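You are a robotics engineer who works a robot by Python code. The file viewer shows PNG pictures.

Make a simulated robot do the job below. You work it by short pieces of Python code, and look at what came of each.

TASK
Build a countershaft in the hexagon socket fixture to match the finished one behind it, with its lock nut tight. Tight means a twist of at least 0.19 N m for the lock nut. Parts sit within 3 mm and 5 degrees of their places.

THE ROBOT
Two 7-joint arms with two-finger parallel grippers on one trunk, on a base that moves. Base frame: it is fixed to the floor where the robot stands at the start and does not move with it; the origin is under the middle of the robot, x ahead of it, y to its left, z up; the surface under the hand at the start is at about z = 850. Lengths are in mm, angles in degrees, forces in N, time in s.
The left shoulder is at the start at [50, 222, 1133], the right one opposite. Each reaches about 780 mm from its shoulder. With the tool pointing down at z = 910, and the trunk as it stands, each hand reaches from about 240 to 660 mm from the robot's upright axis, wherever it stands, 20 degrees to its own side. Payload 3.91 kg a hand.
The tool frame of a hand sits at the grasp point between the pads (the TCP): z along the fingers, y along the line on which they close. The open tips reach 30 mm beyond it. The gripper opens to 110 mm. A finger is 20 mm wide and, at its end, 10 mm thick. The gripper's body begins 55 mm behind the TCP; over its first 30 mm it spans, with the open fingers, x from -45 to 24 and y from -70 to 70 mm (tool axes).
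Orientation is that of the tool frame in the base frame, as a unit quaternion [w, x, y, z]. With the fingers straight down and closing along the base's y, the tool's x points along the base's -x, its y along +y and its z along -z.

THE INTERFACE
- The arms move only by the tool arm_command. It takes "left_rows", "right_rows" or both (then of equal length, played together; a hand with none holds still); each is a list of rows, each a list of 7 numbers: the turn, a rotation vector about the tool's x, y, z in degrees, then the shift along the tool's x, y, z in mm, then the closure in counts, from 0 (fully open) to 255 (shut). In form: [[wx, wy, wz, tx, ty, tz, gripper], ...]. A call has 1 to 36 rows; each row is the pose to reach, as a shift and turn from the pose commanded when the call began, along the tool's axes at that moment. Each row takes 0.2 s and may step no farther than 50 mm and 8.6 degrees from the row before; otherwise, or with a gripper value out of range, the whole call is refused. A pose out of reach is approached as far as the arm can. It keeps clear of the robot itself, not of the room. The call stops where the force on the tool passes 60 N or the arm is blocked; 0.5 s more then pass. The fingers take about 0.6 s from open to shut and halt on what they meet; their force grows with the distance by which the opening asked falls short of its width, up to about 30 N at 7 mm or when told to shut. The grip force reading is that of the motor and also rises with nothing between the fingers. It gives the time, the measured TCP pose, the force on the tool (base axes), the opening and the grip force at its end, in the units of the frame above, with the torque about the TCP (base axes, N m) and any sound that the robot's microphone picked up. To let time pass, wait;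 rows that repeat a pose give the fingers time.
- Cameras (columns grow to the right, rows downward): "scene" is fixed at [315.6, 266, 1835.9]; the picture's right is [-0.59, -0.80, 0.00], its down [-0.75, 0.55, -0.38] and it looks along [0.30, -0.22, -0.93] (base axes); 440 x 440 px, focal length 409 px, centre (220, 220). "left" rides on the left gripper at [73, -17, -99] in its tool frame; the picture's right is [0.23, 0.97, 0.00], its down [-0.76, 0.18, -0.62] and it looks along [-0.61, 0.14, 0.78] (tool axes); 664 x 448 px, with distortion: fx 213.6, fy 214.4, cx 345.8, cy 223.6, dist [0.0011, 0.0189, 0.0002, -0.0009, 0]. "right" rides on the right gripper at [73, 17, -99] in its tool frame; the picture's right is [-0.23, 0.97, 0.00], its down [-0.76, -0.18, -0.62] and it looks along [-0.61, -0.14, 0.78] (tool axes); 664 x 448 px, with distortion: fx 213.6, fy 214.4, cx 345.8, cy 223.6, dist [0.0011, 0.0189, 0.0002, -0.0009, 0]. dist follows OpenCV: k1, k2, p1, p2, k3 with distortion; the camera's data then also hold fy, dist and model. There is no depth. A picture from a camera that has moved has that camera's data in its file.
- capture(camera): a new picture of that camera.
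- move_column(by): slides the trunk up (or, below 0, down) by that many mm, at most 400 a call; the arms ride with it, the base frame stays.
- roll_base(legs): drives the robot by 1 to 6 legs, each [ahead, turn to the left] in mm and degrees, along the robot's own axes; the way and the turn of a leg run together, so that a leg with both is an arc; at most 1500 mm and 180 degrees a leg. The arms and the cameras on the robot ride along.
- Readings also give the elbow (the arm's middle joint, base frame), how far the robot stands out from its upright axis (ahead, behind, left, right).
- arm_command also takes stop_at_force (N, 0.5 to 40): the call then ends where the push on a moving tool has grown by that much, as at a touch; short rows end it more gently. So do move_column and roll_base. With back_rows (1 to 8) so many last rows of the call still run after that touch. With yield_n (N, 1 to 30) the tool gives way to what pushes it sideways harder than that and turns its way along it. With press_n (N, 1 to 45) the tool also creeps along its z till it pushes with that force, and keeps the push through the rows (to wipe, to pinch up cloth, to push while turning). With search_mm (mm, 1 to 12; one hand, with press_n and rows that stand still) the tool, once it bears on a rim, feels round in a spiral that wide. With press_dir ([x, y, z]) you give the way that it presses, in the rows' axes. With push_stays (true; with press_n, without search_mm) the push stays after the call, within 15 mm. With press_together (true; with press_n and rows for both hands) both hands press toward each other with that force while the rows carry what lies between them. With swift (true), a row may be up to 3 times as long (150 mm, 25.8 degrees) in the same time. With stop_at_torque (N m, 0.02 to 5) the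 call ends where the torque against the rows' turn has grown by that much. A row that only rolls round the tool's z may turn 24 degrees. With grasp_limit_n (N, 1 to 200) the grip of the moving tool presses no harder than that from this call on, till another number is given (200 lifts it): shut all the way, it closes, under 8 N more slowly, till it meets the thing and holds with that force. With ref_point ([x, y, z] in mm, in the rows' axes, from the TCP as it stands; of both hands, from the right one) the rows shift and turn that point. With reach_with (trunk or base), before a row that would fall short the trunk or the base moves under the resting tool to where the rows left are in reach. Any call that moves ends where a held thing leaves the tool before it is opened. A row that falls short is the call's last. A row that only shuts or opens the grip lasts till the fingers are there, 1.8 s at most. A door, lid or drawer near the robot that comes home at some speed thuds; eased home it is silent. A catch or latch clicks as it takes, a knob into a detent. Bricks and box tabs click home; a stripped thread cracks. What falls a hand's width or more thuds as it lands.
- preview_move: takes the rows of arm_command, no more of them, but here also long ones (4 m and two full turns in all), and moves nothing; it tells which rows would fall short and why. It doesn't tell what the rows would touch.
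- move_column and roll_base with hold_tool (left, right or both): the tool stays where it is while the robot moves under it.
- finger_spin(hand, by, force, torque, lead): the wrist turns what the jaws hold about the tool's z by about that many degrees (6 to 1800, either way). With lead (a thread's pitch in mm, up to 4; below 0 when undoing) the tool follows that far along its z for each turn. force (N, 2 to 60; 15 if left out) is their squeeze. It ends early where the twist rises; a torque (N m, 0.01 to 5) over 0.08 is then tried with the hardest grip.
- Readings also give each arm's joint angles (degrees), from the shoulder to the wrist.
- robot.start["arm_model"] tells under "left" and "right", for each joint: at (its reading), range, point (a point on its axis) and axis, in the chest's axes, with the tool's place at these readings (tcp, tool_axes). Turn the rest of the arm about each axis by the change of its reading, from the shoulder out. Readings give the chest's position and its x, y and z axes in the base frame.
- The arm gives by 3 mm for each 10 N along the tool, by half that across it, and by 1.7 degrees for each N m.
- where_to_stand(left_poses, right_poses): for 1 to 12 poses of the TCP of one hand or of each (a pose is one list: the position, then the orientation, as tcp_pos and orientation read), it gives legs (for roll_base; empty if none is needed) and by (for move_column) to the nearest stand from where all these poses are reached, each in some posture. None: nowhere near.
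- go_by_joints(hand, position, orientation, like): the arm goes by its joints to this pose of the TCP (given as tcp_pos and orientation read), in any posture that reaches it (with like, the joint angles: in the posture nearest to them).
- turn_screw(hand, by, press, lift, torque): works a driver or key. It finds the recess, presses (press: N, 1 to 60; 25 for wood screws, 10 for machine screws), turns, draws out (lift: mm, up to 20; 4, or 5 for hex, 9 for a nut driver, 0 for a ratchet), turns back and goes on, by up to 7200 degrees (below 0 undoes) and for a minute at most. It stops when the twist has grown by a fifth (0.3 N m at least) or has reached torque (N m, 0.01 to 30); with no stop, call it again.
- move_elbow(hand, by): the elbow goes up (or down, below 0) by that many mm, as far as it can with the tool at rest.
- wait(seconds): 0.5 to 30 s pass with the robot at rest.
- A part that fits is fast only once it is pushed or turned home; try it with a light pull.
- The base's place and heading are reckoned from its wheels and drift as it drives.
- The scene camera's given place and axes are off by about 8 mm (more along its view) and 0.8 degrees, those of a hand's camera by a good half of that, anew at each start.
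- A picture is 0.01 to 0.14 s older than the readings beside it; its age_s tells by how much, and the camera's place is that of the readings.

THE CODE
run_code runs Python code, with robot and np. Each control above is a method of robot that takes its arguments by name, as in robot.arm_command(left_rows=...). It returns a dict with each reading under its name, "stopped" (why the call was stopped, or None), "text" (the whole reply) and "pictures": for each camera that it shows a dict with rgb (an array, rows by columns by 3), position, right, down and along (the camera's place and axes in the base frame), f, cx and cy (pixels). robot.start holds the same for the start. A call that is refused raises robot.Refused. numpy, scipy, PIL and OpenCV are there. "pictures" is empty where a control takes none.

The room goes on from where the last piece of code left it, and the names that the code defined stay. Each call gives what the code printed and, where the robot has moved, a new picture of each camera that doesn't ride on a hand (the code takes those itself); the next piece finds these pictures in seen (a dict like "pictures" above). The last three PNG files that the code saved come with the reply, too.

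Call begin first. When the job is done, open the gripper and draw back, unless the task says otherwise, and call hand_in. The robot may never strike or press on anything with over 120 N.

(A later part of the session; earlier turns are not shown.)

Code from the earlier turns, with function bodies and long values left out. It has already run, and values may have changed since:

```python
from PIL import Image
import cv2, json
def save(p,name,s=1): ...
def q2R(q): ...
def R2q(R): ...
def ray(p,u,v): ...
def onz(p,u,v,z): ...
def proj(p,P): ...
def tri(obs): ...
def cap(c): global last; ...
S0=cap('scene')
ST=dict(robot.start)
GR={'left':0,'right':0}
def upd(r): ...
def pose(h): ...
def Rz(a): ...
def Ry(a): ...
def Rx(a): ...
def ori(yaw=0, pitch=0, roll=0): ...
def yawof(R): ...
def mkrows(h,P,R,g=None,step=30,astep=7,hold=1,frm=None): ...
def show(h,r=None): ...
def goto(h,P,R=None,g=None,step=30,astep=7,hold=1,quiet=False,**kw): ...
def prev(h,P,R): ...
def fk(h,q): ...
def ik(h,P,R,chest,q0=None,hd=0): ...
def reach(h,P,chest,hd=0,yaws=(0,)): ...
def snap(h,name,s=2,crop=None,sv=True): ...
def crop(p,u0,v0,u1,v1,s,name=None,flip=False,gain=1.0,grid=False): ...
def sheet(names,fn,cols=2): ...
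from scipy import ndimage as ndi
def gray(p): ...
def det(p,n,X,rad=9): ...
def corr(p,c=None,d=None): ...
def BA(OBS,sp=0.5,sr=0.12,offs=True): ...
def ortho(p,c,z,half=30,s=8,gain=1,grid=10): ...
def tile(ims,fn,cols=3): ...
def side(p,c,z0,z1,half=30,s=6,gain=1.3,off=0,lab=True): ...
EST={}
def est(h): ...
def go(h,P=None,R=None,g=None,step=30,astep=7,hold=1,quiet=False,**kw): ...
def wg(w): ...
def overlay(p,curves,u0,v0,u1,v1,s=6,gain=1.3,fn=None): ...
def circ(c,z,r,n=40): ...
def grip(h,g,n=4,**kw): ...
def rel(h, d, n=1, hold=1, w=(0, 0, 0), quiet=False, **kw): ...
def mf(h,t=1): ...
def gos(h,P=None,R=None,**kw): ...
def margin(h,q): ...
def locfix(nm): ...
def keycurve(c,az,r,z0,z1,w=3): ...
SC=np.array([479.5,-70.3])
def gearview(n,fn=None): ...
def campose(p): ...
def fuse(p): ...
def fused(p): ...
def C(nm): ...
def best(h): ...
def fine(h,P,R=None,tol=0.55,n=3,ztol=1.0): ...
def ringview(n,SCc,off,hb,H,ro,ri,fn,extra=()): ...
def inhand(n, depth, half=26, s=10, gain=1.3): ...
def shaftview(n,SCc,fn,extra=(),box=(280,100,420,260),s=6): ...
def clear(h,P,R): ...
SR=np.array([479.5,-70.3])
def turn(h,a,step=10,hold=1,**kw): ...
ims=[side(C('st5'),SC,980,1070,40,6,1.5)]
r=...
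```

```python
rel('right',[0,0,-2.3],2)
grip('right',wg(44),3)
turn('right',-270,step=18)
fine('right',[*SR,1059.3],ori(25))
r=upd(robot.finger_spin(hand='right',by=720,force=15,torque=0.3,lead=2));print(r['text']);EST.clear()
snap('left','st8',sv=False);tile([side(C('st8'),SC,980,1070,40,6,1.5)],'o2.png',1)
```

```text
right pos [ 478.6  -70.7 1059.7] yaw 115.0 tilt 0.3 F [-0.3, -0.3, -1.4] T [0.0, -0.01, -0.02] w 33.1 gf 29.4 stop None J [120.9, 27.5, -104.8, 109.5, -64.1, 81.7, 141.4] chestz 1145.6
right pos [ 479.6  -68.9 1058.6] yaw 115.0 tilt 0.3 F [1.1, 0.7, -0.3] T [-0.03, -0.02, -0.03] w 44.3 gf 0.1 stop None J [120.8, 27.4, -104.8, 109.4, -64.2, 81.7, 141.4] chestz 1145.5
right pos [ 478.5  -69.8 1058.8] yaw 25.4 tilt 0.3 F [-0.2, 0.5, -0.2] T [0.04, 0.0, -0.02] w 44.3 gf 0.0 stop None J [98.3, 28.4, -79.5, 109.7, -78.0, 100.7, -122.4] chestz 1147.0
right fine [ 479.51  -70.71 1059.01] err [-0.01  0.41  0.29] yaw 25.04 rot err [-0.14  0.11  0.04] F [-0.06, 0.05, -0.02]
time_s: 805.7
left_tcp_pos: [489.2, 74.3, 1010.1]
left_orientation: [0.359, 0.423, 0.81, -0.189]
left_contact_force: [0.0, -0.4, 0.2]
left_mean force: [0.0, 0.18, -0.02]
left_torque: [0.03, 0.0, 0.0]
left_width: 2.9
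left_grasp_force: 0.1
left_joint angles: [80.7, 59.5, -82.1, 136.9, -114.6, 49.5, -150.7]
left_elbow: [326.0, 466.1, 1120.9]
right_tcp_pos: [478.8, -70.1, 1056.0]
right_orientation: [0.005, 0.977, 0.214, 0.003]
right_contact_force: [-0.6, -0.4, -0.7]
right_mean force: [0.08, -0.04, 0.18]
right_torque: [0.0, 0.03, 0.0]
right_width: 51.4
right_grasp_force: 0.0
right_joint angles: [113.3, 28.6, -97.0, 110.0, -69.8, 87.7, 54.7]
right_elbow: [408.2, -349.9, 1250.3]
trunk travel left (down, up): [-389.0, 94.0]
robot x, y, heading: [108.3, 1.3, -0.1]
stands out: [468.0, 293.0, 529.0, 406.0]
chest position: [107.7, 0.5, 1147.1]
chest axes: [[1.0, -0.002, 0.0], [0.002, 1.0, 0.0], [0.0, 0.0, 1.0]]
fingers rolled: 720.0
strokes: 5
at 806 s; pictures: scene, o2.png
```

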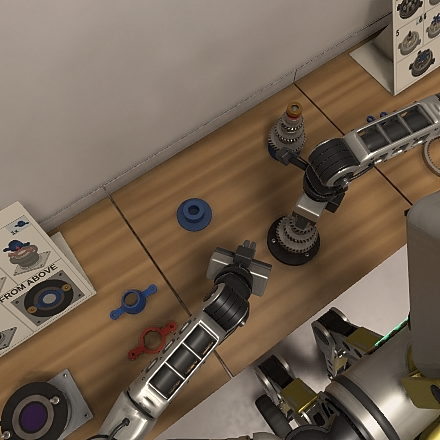

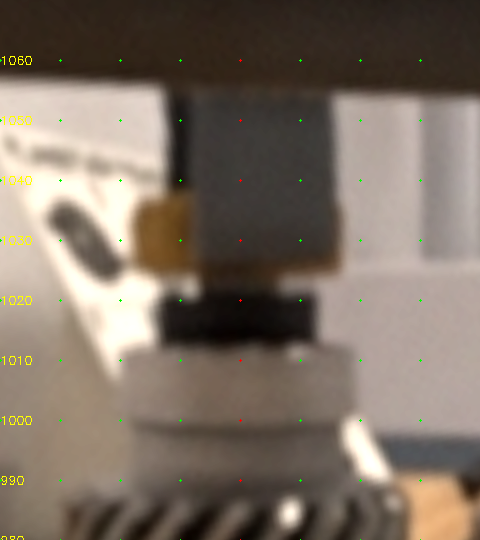

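```python
GR['right']=wg(51)
r=upd(robot.finger_spin(hand='right',by=1260,force=15,torque=0.3,lead=1.5));print(r['text']);EST.clear()
snap('left','st9',sv=False);tile([side(C('st9'),SC,980,1070,40,6,1.5)],'o2.png',1)
```

```text
time_s: 855.2
left_tcp_pos: [489.2, 74.3, 1010.1]
left_orientation: [0.359, 0.423, 0.81, -0.189]
left_contact_force: [0.5, -0.3, 0.0]
left_mean force: [0.1, -0.28, 0.24]
left_torque: [-0.02, 0.02, -0.03]
left_width: 2.9
left_grasp_force: 0.0
left_joint angles: [80.7, 59.5, -82.1, 136.9, -114.6, 49.5, -150.7]
left_elbow: [326.0, 466.1, 1120.9]
right_tcp_pos: [479.7, -69.3, 1053.4]
right_orientation: [0.004, 0.954, 0.3, 0.004]
right_contact_force: [0.5, -0.9, -0.1]
right_mean force: [-0.09, -0.09, -0.16]
right_torque: [0.0, -0.01, -0.03]
right_width: 50.8
right_grasp_force: 0.1
right_joint angles: [112.9, 28.7, -97.0, 110.1, -70.4, 87.2, 44.8]
right_elbow: [407.2, -349.3, 1248.5]
trunk travel left (down, up): [-389.0, 94.0]
robot x, y, heading: [108.3, 1.2, -0.1]
stands out: [466.0, 293.0, 529.0, 406.0]
chest position: [107.7, 0.5, 1147.1]
chest axes: [[1.0, -0.002, 0.0], [0.002, 1.0, 0.0], [0.0, 0.0, 1.0]]
fingers rolled: 526.0
strokes: 6
stopped: the twist at the wrist rose to the torque asked for
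at 856 s; pictures: scene, o2.png
```

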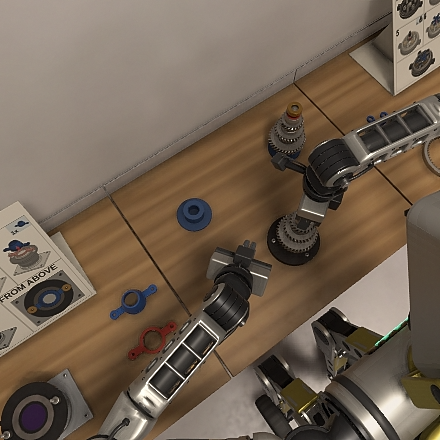

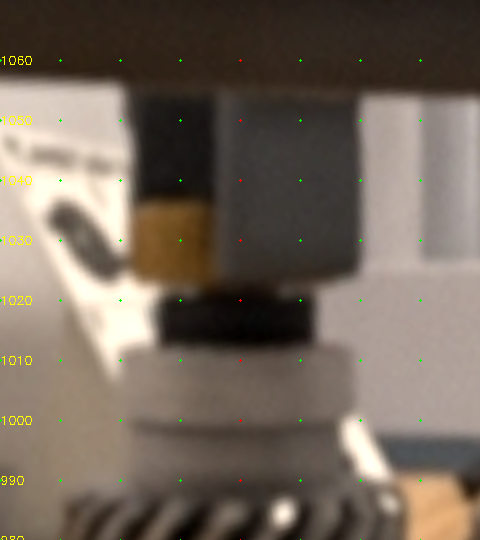

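```python
grip('right',wg(60),2)
rel('right',[0,0,100],6)
gos('right',[500,-230,1130],ori(-90))
dl=Rz(-70)@[1,0,0]
gos('left',[*(SC-85*dl[:2]),1012],ori(-68,50),step=15,g=0)
gos('left',[*(SC-35*dl[:2]),1012],ori(-70,50),step=8,stop_at_force=3)
snap('left','st10',sv=False)
print(C('st10')['position'])
tile([side(C('st10'),SC,985,1045,30,10,1.5),side(C('r2'),[699,-222],977,1037,30,10,1.3)],'o2.png',2)
```

```text
right pos [ 479.6  -69.2 1053.5] yaw -145.1 tilt 0.6 F [-0.5, 0.4, -0.6] T [0.03, 0.05, -0.02] w 59.9 gf 0.0 stop None J [112.9, 28.7, -97.0, 110.1, -70.4, 87.2, 44.8] chestz 1147.1
right pos [ 477.8  -71.8 1153.9] yaw -145.1 tilt 0.6 F [-0.6, -0.3, -0.5] T [0.05, -0.02, 0.01] w 59.9 gf 0.0 stop None J [121.2, 27.1, -89.4, 100.8, -60.3, 98.9, 41.2] chestz 1147.1
right pos [ 500.9 -228.9 1129.7] yaw -90.3 tilt 0.3 F [-0.9, 0.1, 0.1] T [-0.02, -0.01, 0.03] w 59.9 gf 0.1 stop None J [116.2, 52.7, -89.1, 106.0, -68.2, 105.8, -33.4] chestz 1144.8
left pos [ 450.2    9.1 1011.4] yaw -68.0 tilt 50.0 F [1.0, -0.5, 0.3] T [0.01, 0.0, 0.03] w 109.6 gf 0.1 stop None J [79.8, 48.5, -82.5, 137.5, -115.7, 48.8, -152.2] chestz 1144.8
left pos [ 468.4  -36.4 1013.7] yaw -70.1 tilt 49.9 F [0.1, -0.6, -0.5] T [0.03, 0.02, -0.01] w 109.6 gf 0.0 stop None J [80.6, 37.7, -82.8, 129.2, -115.7, 49.7, -152.5] chestz 1144.8
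[ 407.56   75.48 1021.26]
at 865 s; pictures: scene, o2.png
```

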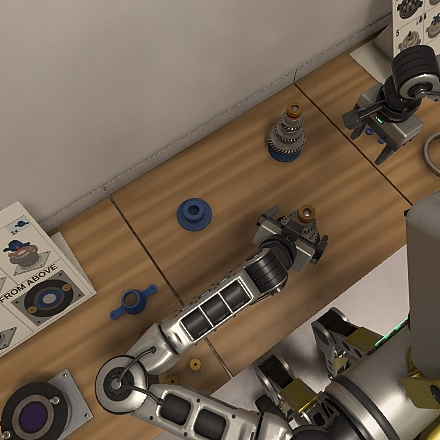

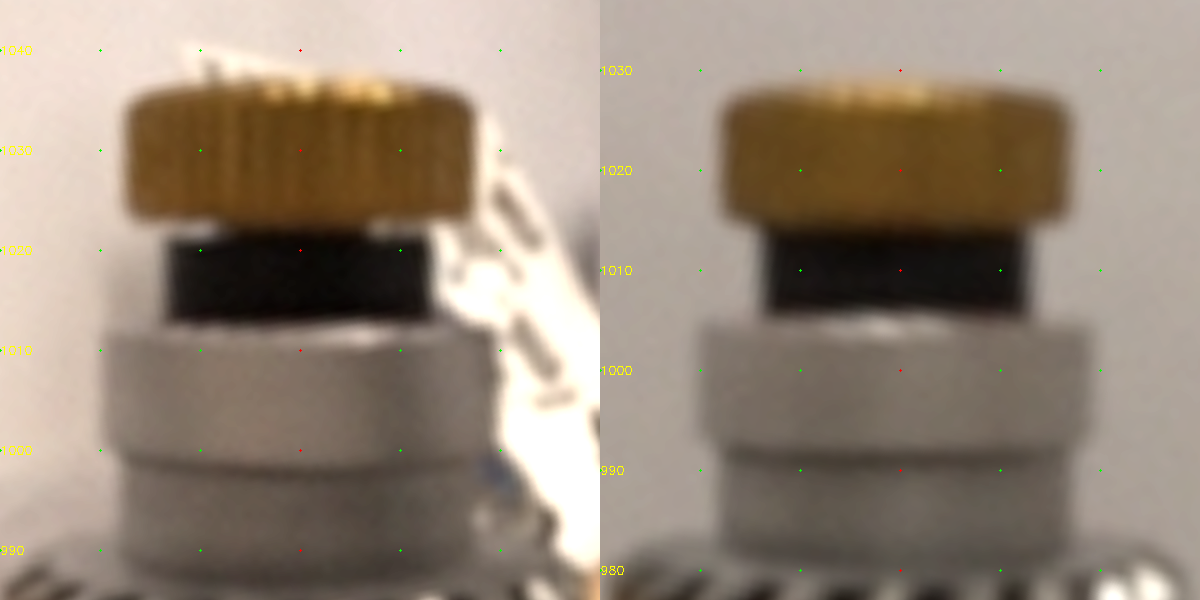

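```python
gos('left',[*(SC-85*dl[:2]),1012],ori(-68,50),step=15)
gos('left',[490,75,1012],ori(-55,48),step=20,g=wg(4))
gos('right',[590,-222,1080],ori(0,30),g=0)
gos('right',[610,-222,1007],ori(0,50))
gos('right',[660,-222,1006],ori(0,50),step=8,stop_at_force=3)
snap('right','md1',sv=False);print(C('md1')['position'])
tile([side(C('st10'),SC,985,1045,30,10,1.5),side(C('md1'),[699,-221.5],977,1037,30,10,1.5)],'o2.png',2)
gos('right',[610,-222,1007],ori(0,50),step=15)
```

```text
left pos [ 449.6   10.1 1011.3] yaw -67.9 tilt 50.2 F [-0.4, -0.9, 0.7] T [0.01, 0.0, 0.04] w 109.6 gf 0.0 stop None J [79.0, 48.8, -81.9, 137.8, -115.8, 48.7, -152.4] chestz 1144.8
left pos [ 488.7   76.  1012.6] yaw -55.2 tilt 47.9 F [-0.5, 0.2, -0.5] T [-0.01, -0.03, 0.02] w 3.0 gf 0.1 stop None J [79.0, 59.4, -81.0, 137.1, -115.7, 50.0, -150.7] chestz 1151.0
right pos [ 590.6 -221.4 1078.3] yaw -0.1 tilt 29.8 F [0.9, 0.1, -0.4] T [-0.01, 0.0, -0.01] w 109.6 gf 0.1 stop None J [106.4, 55.3, -91.4, 114.4, -102.3, 82.0, -120.0] chestz 1150.2
right pos [ 610.3 -222.6 1006.1] yaw 0.1 tilt 50.1 F [-0.4, -0.1, -0.4] T [0.02, 0.0, -0.01] w 109.6 gf 0.0 stop None J [95.8, 60.3, -100.6, 124.7, -139.4, 65.8, -102.4] chestz 1145.5
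right pos [ 661.5 -220.6 1006.6] yaw -0.0 tilt 49.9 F [-0.8, -0.7, -0.4] T [-0.07, 0.0, 0.03] w 109.6 gf 0.1 stop None J [95.1, 54.1, -99.6, 112.7, -136.8, 62.1, -106.8] chestz 1145.4
[ 540.59 -202.95 1015.62]
right pos [ 607.9 -222.  1007.4] yaw -0.2 tilt 49.9 F [-0.4, -0.4, 0.3] T [-0.01, 0.0, -0.01] w 109.6 gf 0.0 stop None J [95.0, 60.1, -99.2, 124.9, -139.3, 67.3, -102.7] chestz 1145.4
at 876 s; pictures: scene, o2.png
```

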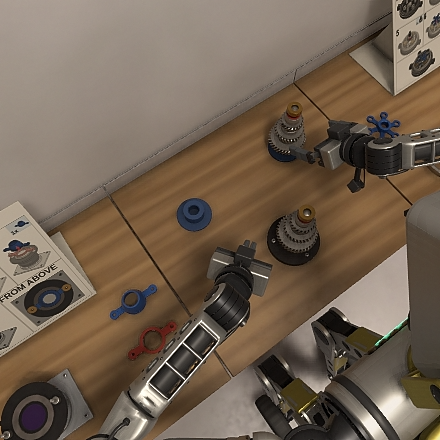

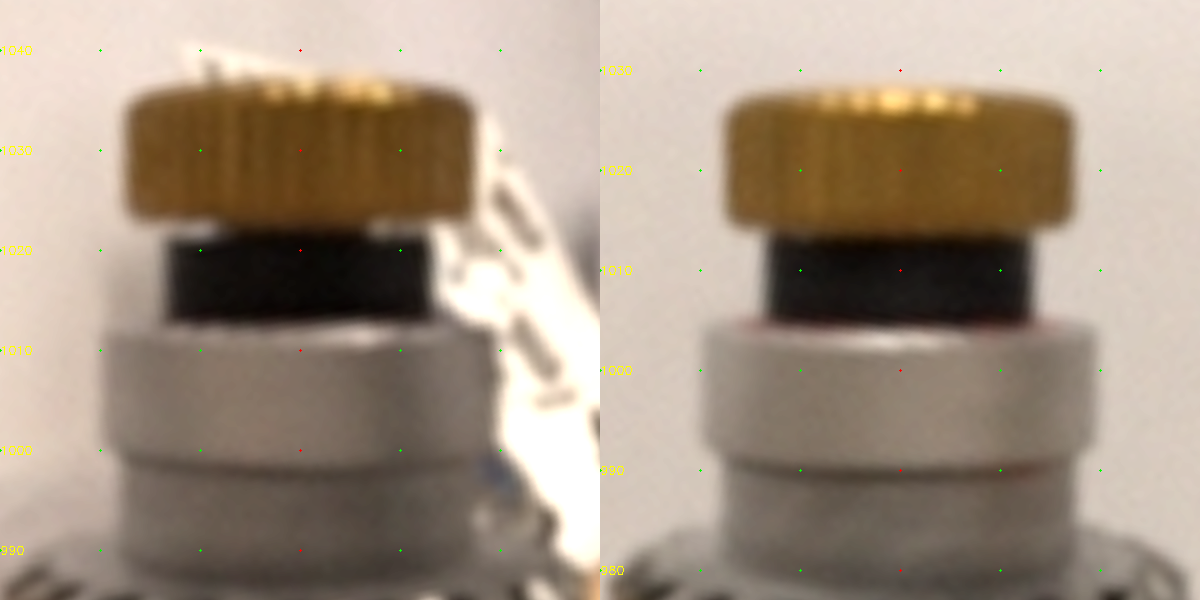

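```python
gos('right',[570,-200,1100],ori(0,20),g=wg(50))
gos('right',[*SR,1100],ori(30))
gos('right',[*SR,1072],ori(30),step=10)
fine('right',[*SR,1070],ori(30))
gos('right',[*SR,1054.5],ori(30),step=3,stop_at_force=3)
fine('right',[*SR,1054.5],ori(30))
snap('right','nu6',sv=False);tile([inhand('nu6',C('nu6')['tcp'][2]-1036.3,26,10,1.4)],'o.png',1)
```

```text
right pos [ 570.6 -199.1 1099.2] yaw 0.1 tilt 20.3 F [-0.1, -0.1, -0.3] T [0.01, -0.02, 0.0] w 49.9 gf 0.1 stop None J [110.1, 49.7, -89.8, 109.5, -90.1, 90.2, -120.4] chestz 1149.6
right pos [ 479.8  -72.  1101.2] yaw 30.3 tilt 0.4 F [0.2, 0.2, 0.2] T [-0.01, 0.0, 0.0] w 49.9 gf 0.0 stop None J [110.4, 28.6, -85.6, 106.0, -68.5, 98.2, -130.6] chestz 1146.3
right pos [ 479.7  -70.5 1072.4] yaw 30.1 tilt 0.4 F [0.0, -0.3, 0.3] T [-0.02, -0.01, 0.02] w 49.9 gf 0.1 stop None J [108.7, 28.9, -88.6, 108.4, -71.0, 94.4, -129.8] chestz 1146.2
right fine [ 480.09  -70.53 1069.58] err [-0.59  0.23  0.42] yaw 30.11 rot err [0.19 0.07 0.1 ] F [-0.1, 0.36, 0.11]
right pos [ 478.7  -70.2 1054.6] yaw 30.0 tilt 0.3 F [0.5, 0.7, -0.3] T [-0.01, 0.02, -0.01] w 49.9 gf 0.1 stop None J [106.9, 29.0, -89.8, 109.8, -73.2, 93.1, -129.1] chestz 1146.2
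right fine [ 479.54  -69.75 1054.64] err [-0.04 -0.55 -0.14] yaw 30.08 rot err [-0.27 -0.14  0.08] F [0.35, 0.1, -0.06]
at 889 s; pictures: scene, o.png
```

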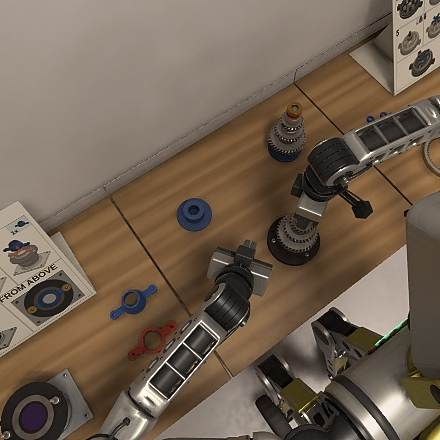

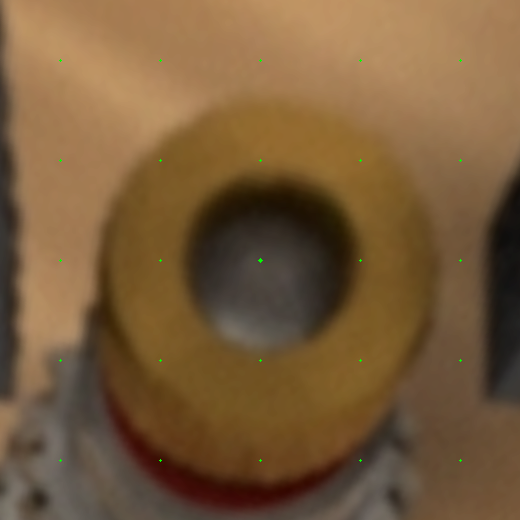

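```python
l=Rz(30)@[0,1,0];d=Rz(30)@[1,0,0]
rel('right',-0.5*l-0.4*d,1)
grip('right',wg(38),2);grip('right',255,5,grasp_limit_n=200)
def tz(n=4):
    v=[];f=[]
    for i in range(n):
        r=upd(robot.wait(seconds=0.5));v.append(r['right_torque']);f.append(r.get('right_mean force',r['right_contact_force']))
    return np.mean(v,0),np.mean(f,0)
print(tz())
for k in range(15):
    r=upd(robot.arm_command(right_rows=[[0,0,1,0,0,0,255],[0,0,2,0,0,0,255],[0,0,2,0,0,0,255]]))
    T,F=tz(3);print(k,'yaw %.1f'%yawof(pose('right')[1]),'J7',ST['right_joint angles'][6],T,F,r['stopped'],[l_ for l_ in r['text'].split('\n') if 'sound' in l_])
    if abs(T[2])>0.28: break
```

```text
right pos [ 478.7  -70.9 1054.3] yaw 30.0 tilt 0.3 F [0.8, -0.1, -0.8] T [0.01, 0.01, -0.02] w 49.9 gf 0.1 stop None J [107.0, 29.0, -89.7, 109.7, -73.0, 93.2, -129.1] chestz 1146.2
right pos [ 478.5  -71.1 1054.4] yaw 30.0 tilt 0.4 F [0.0, -0.8, 0.3] T [-0.01, 0.06, 0.0] w 37.9 gf 0.1 stop None J [107.0, 29.4, -89.6, 110.1, -73.3, 92.9, -129.0] chestz 1146.2
right pos [ 478.6  -71.4 1054.4] yaw 30.1 tilt 0.4 F [0.8, -0.1, -0.5] T [-0.02, -0.03, 0.04] w 33.0 gf 30.2 stop None J [106.9, 29.4, -89.6, 110.1, -73.3, 92.9, -129.0] chestz 1146.2
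(array([0.01, 0.01, 0.02]), array([ 0.41, -1.05, -0.05]))
0 yaw 28.5 J7 -127.4 [-0.04  0.01  0.21] [-1.1  -2.49  2.55] None []
1 yaw 26.2 J7 -125.5 [-0.06 -0.06  0.23] [ 0.9  -0.42  2.64] None []
2 yaw 24.2 J7 -123.4 [-0.02 -0.02  0.18] [ 0.57 -0.44  2.82] None []
3 yaw 22.1 J7 -121.2 [0.02 0.01 0.17] [ 0.03 -0.43 -0.05] None []
4 yaw 20.4 J7 -119.4 [-0.02 -0.01  0.15] [ 0.18 -0.07 -0.11] None []
5 yaw 17.9 J7 -117.3 [-0.04  0.02  0.17] [-1.22 -2.35  0.23] None []
6 yaw 16.4 J7 -115.5 [-0.08 -0.03  0.2 ] [ 0.71 -0.15  0.09] None []
7 yaw 14.1 J7 -113.4 [-0.05 -0.05  0.24] [ 1.77 -1.78  0.42] None []
8 yaw 12.1 J7 -111.3 [-0.02 -0.    0.22] [-0.07 -0.07  0.04] None []
9 yaw 10.6 J7 -109.8 [0.   0.   0.23] [ 0.02  0.15 -0.07] None []
10 yaw 8.5 J7 -107.7 [-0.01 -0.02  0.2 ] [ 0.12  0.06 -0.02] None []
11 yaw 6.4 J7 -105.6 [0.03 0.02 0.21] [-0.15 -0.14 -0.16] None []
12 yaw 4.5 J7 -103.7 [0.01 0.03 0.25] [ 0.12 -0.23 -0.28] None []
13 yaw 2.6 J7 -102.3 [ 0.01 -0.01  0.27] [ 0.22 -0.1  -0.02] None []
14 yaw 0.5 J7 -100.3 [-0.02  0.    0.3 ] [ 0.42 -0.37  0.03] None []
at 927 s; pictures: scene
```

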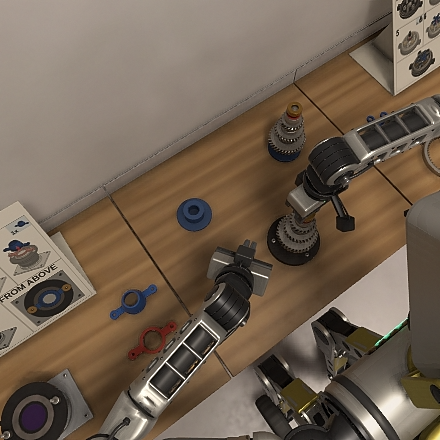

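```python
print('hold',tz(6))
for k in range(10):
    r=upd(robot.arm_command(right_rows=[[0,0,1,0,0,0,255],[0,0,2,0,0,0,255],[0,0,2,0,0,0,255]]))
    t0=r['right_torque'][2]
    T,F=tz(4);print(k,'yaw %.1f'%yawof(pose('right')[1]),'J7',ST['right_joint angles'][6],t0,T,F,ST['right_width'],r['stopped'],[l_ for l_ in r['text'].split('\n') if 'sound' in l_])
    if abs(T[2])>0.38: break
snap('left','st11',sv=False);tile([side(C('st11'),SC,985,1055,35,8,1.5),side(C('st9'),SC,985,1055,35,8,1.5)],'o2.png',2)
```

```text
hold (array([-0.01, -0.01,  0.28]), array([ 0.36, -0.49,  0.21]))
0 yaw -1.5 J7 -98.3 0.3 [ 0.01 -0.02  0.31] [-0.33 -0.23 -0.04] 33.4 None []
1 yaw -3.8 J7 -95.9 0.24 [ 0.02 -0.04  0.23] [ 1.98 -1.86  0.42] 33.4 None []
2 yaw -5.7 J7 -94.0 0.21 [-0.   -0.01  0.23] [-0.12 -0.23  0.09] 33.4 None []
3 yaw -7.7 J7 -92.1 0.19 [0.   0.01 0.14] [0.   0.07 0.14] 33.4 None []
4 yaw -10.1 J7 -89.8 0.18 [0.01 0.01 0.17] [-0.1  -0.13  0.02] 33.4 None []
5 yaw -11.7 J7 -88.1 0.22 [0.02 0.01 0.15] [-0.06  0.04 -0.04] 33.1 None []
6 yaw -13.8 J7 -86.1 0.22 [0.03 0.02 0.17] [-1.97  1.76  0.01] 33.1 None []
7 yaw -15.5 J7 -84.5 0.23 [0.01 0.   0.22] [ 0.06  0.12 -0.18] 32.7 None []
8 yaw -17.6 J7 -82.7 0.29 [-0.05  0.03  0.25] [-0.8  -2.6  -0.11] 32.7 None []
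9 yaw -19.8 J7 -80.4 0.17 [-0.04  0.02  0.22] [-1.26 -2.46  0.28] 32.7 None []
at 958 s; pictures: scene, o2.png
```

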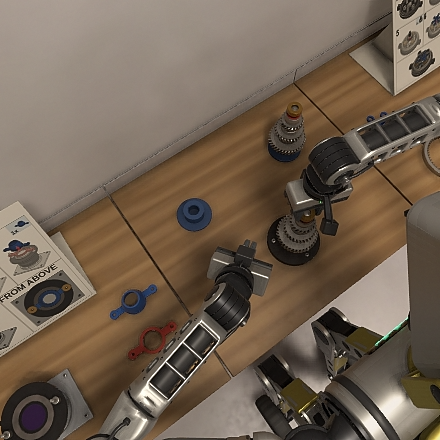

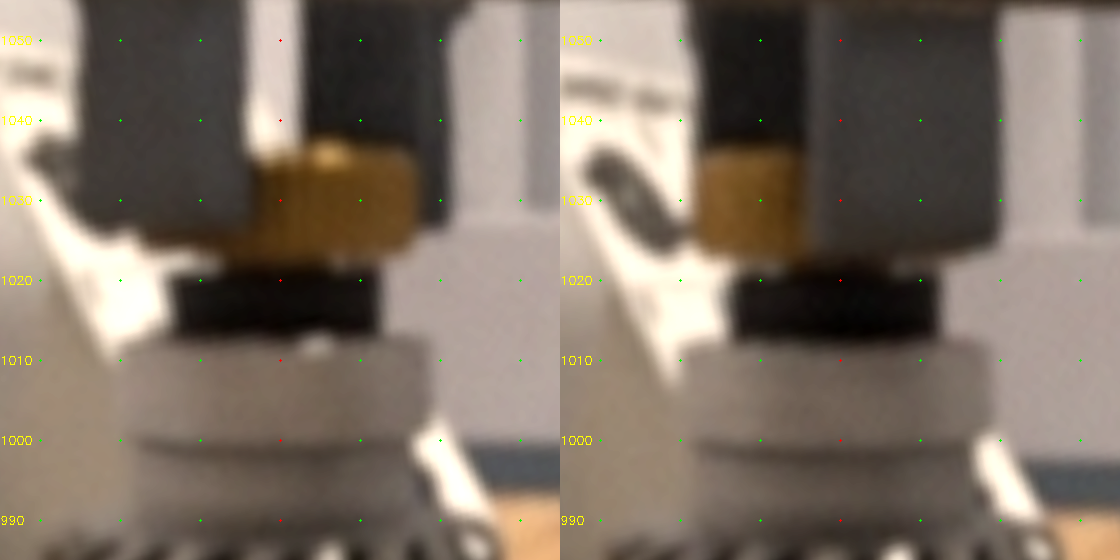

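```python
def knurl(p,c,z0=1025,z1=1035,r=17,az0=None,span=50,N=6):
    dd=p['position'][:2]-c
    if az0 is None: az0=np.degrees(np.arctan2(dd[1],dd[0]))
    az=np.radians(az0+np.arange(-span,span,1/N));z=np.linspace(z1,z0,60)
    A,Z=np.meshgrid(az,z);P=np.c_[c[0]+r*np.cos(A.ravel()),c[1]+r*np.sin(A.ravel()),Z.ravel()]
    uv=proj(p,P).astype(np.float32).reshape(*A.shape,2)
    return cv2.remap(p['rgb'].astype(np.float32),uv[...,0],uv[...,1],cv2.INTER_CUBIC)
def avgcap(h,n=5):
    ps=[cap(h) for i in range(n)];return np.mean([p['rgb'].astype(np.float32) for p in ps],0)
snap('right','k0',sv=False);snap('left','kl0',sv=False)
qR=C('k0');qL=C('kl0');rowsR=[];rowsL=[];log=[]
for k in range(7):
    if k: upd(robot.arm_command(right_rows=[[0,0,.75,0,0,0,255],[0,0,1.5,0,0,0,255],[0,0,1.5,0,0,0,255]]))
    T,F=tz(3);log.append((ST['right_joint angles'][6],T[2].round(2),ST['right_width']))
    qR['rgb']=avgcap('right');qL['rgb']=avgcap('left')
    rowsR.append(knurl(qR,qR['tcp'][:2]));rowsL.append(knurl(qL,SC))
print(log)
def enh(rows):
    out=[]
    for r_ in rows:
        g=r_[...,:2].mean(2);g=g-ndi.gaussian_filter(g,(1,25));out.append(np.clip(128+g*14,0,255));out.append(np.zeros((4,g.shape[1])))
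    return np.vstack(out).astype(np.uint8)
Image.fromarray(np.hstack([enh(rowsR),enh(rowsL)])).save('o.png')
```

```text
[(-80.4, np.float64(0.16), 32.7), (-78.9, np.float64(0.17), 32.7), (-77.2, np.float64(0.16), 33.0), (-76.1, np.float64(0.22), 33.0), (-74.6, np.float64(0.24), 33.0), (-73.3, np.float64(0.25), 33.0), (-71.9, np.float64(0.27), 33.0)]
at 974 s; pictures: scene, o.png
```

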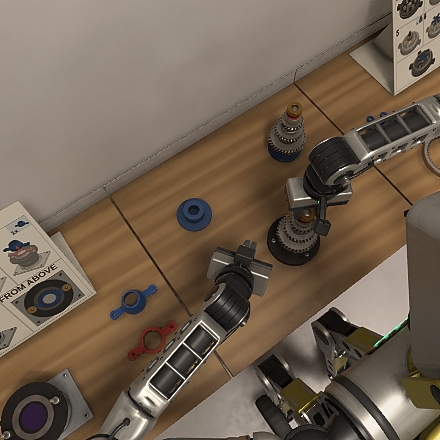

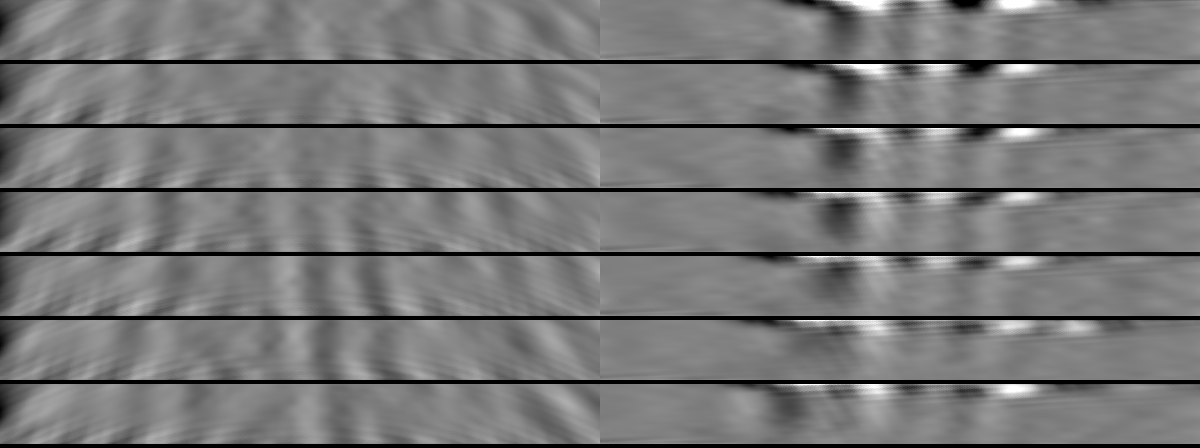

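```python
grip('right',wg(42),2);grip('right',wg(70),2)
rel('right',[0,0,75],6)
snap('right','fin0',sv=False)
EST.clear()
gos('right',[470,-340,1130],ori(-20),g=0)
gos('left',[*(SC-85*dl[:2]),1000],ori(-68,50),step=15,g=0)
snap('left','fin1',sv=False)
gos('left',[*(SC-95*dl[:2]),935],ori(-66,50),step=15,stop_at_force=4)
snap('left','fin2',sv=False)
tile([side(C('fin1'),SC,868,1048,55,5,1.5),side(C('fin2'),SC,868,1048,55,5,1.5),side(C('r2'),[699,-222],860,1040,55,5,1.3)],'o2.png',3)
```

```text
right pos [ 480.6  -70.3 1053.9] yaw -29.0 tilt 0.2 F [-0.4, -0.2, -0.4] T [0.01, 0.02, 0.0] w 42.1 gf 0.0 stop None J [110.9, 29.1, -94.4, 109.8, -70.7, 89.4, -71.3] chestz 1146.2
right pos [ 480.6  -70.3 1054.1] yaw -29.0 tilt 0.2 F [-0.2, 0.2, -0.2] T [-0.03, 0.01, 0.0] w 70.1 gf 0.0 stop None J [111.0, 29.1, -94.4, 109.8, -70.7, 89.4, -71.3] chestz 1146.2
right pos [ 478.7  -71.7 1127.1] yaw -29.0 tilt 0.3 F [0.1, -0.6, -0.1] T [-0.02, 0.02, -0.02] w 70.1 gf 0.1 stop None J [117.8, 27.8, -89.4, 103.0, -62.7, 97.2, -74.1] chestz 1145.9
right pos [ 469.  -339.7 1131.1] yaw -20.4 tilt 0.2 F [-0.2, 0.0, -1.4] T [-0.02, 0.01, 0.0] w 109.5 gf 0.2 stop None J [116.5, 70.8, -86.6, 108.1, -71.7, 114.0, -118.3] chestz 1147.1
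left pos [451.    8.7 999.1] yaw -67.7 tilt 50.1 F [-0.6, 0.5, 0.1] T [0.01, 0.01, 0.01] w 110.2 gf 0.1 stop None J [76.6, 48.5, -82.6, 137.3, -118.7, 48.3, -152.5] chestz 1147.2
left pos [448.1  20.  935.1] yaw -65.8 tilt 50.1 F [-0.2, 0.4, 0.3] T [-0.01, 0.03, 0.0] w 110.2 gf 0.1 stop None J [65.6, 50.5, -86.9, 136.2, -133.7, 43.8, -151.1] chestz 1147.2
at 985 s; pictures: scene, o2.png
```

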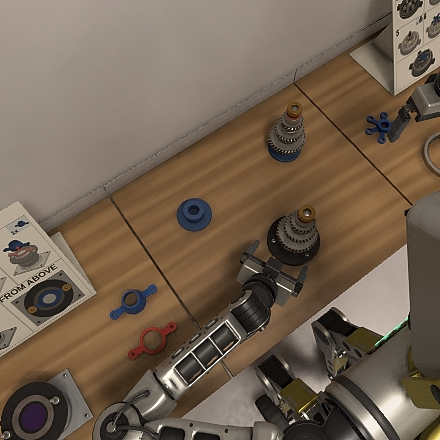

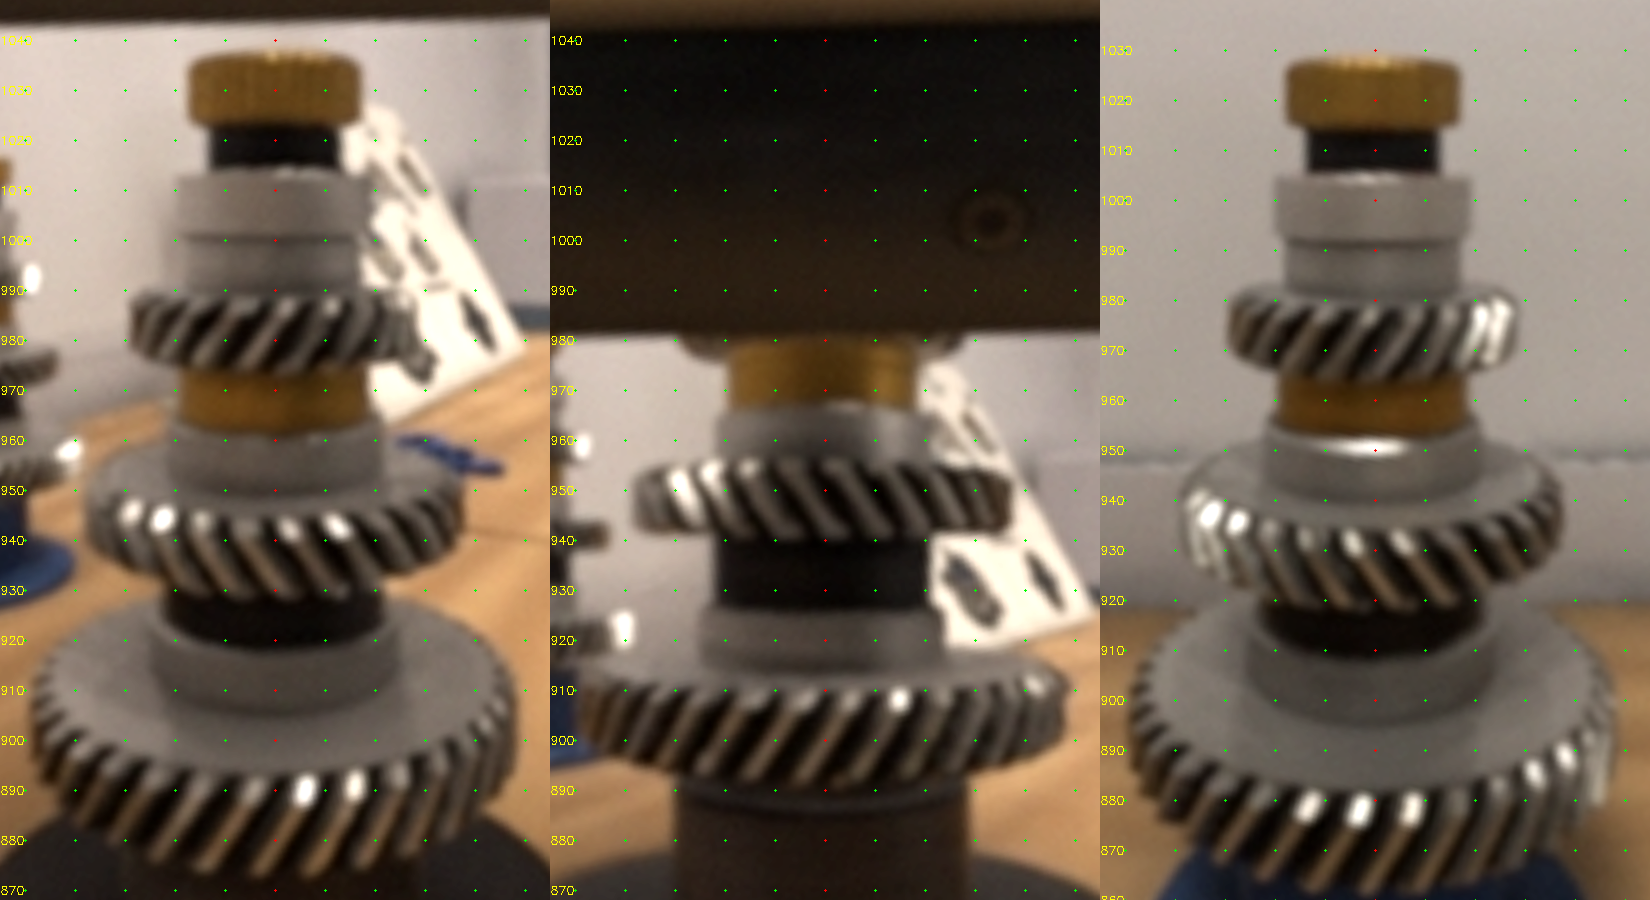

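```python
gos('left',[*(SC-95*dl[:2]),1010],ori(-66,50),step=20)
gos('left',[490,80,1030],ori(-50,42),step=20)
gos('left',[480,160,1120],ori(-15,10))
gos('left',[450,330,1170],ori(0,15))
s=cap('scene')
Image.fromarray(np.hstack([cv2.resize(S0['rgb'],None,fx=2,fy=2,interpolation=cv2.INTER_CUBIC),cv2.resize(s['rgb'],None,fx=2,fy=2,interpolation=cv2.INTER_CUBIC)])).save('o.png')
show('right')
```

```text
left pos [ 446.    18.2 1009.5] yaw -66.0 tilt 50.0 F [0.3, -1.0, 0.5] T [0.02, -0.01, -0.02] w 110.2 gf 0.1 stop None J [79.5, 50.5, -82.2, 139.9, -117.6, 49.5, -149.2] chestz 1144.5
left pos [ 488.4   80.5 1030.3] yaw -49.9 tilt 42.0 F [0.3, 0.0, 0.8] T [0.01, 0.03, -0.01] w 110.2 gf 0.0 stop None J [86.1, 56.0, -78.9, 136.7, -109.0, 61.5, -144.4] chestz 1144.5
left pos [ 480.2  161.5 1121.1] yaw -15.0 tilt 10.2 F [-0.7, 0.1, 0.2] T [0.03, 0.01, 0.02] w 110.2 gf 0.0 stop None J [106.7, 47.5, -74.9, 117.9, -75.4, 103.0, -121.7] chestz 1144.5
left pos [ 449.7  329.5 1169.6] yaw -0.5 tilt 14.8 F [0.2, 0.0, -0.3] T [0.02, 0.0, -0.02] w 110.2 gf 0.1 stop None J [111.6, 75.1, -68.3, 117.6, -74.4, 113.9, -134.1] chestz 1144.8
right pos [ 468.9 -339.4 1131.1] yaw -20.4 tilt 0.3 F [-0.1, -0.7, 0.0] T [0.02, -0.01, 0.0] w 109.5 gf 0.1 stop None J [120.2, 70.5, -90.6, 107.8, -70.9, 113.2, -118.6] chestz 1144.8
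at 992 s; pictures: scene, o.png
```

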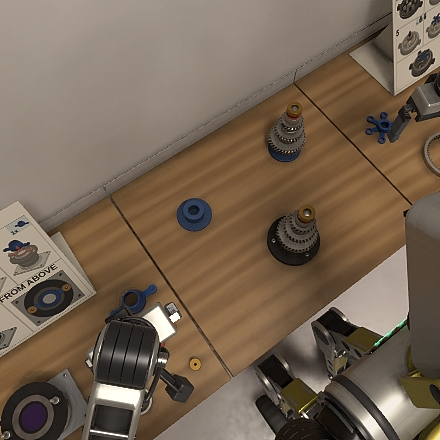

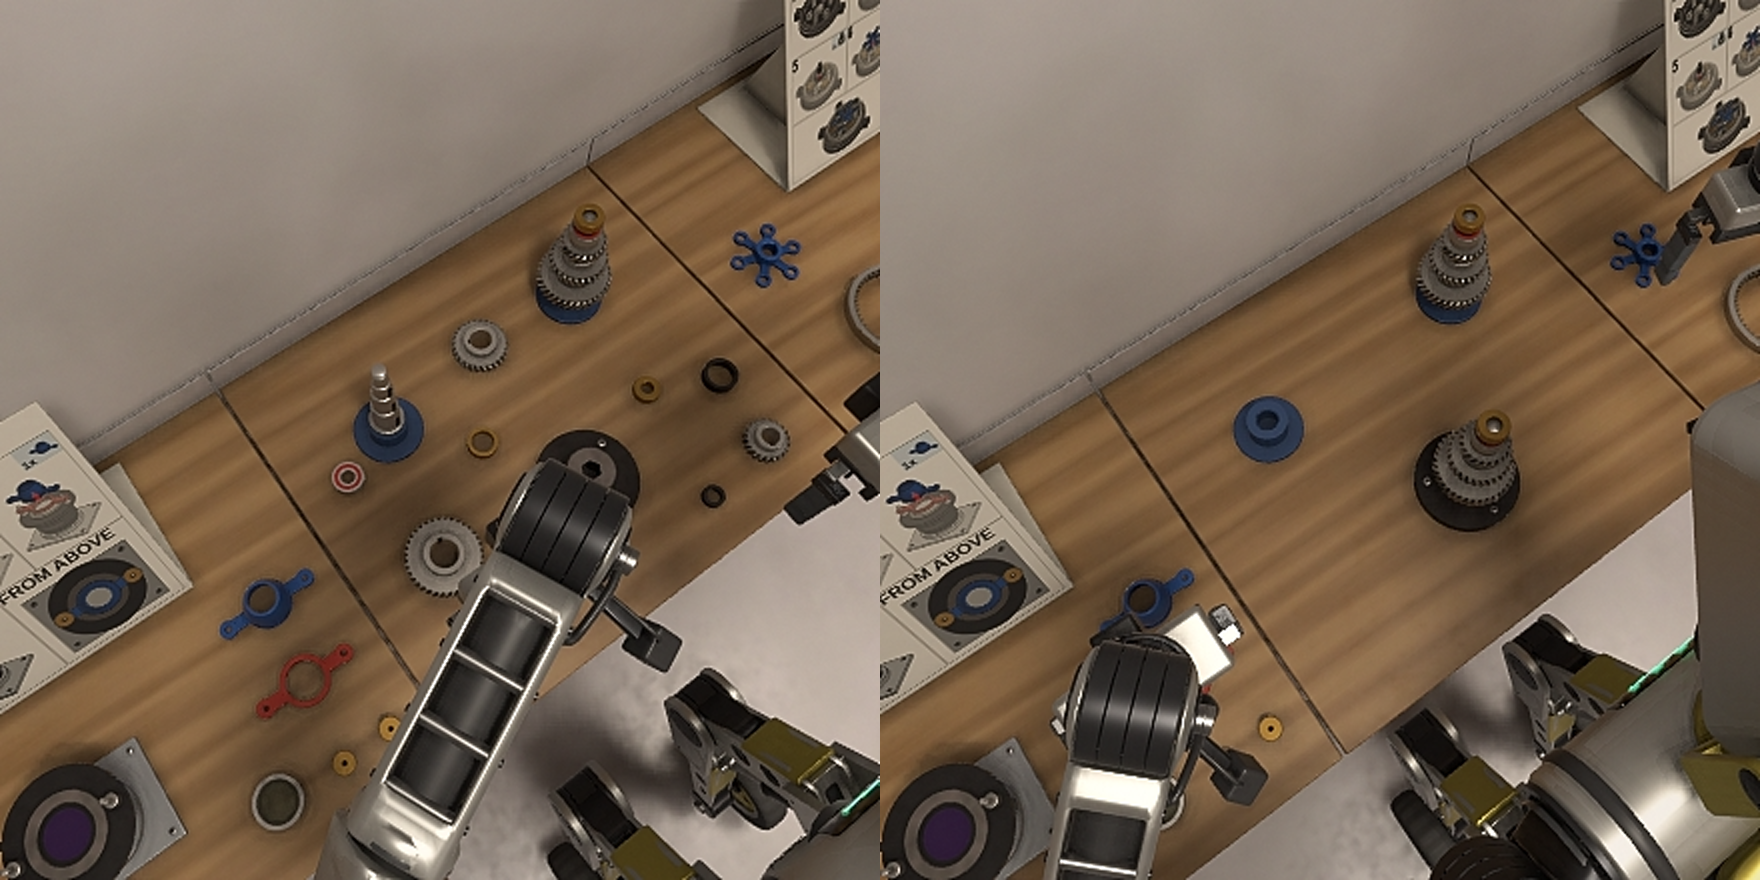

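Request:
hand_in()

```text
Handed in.
```

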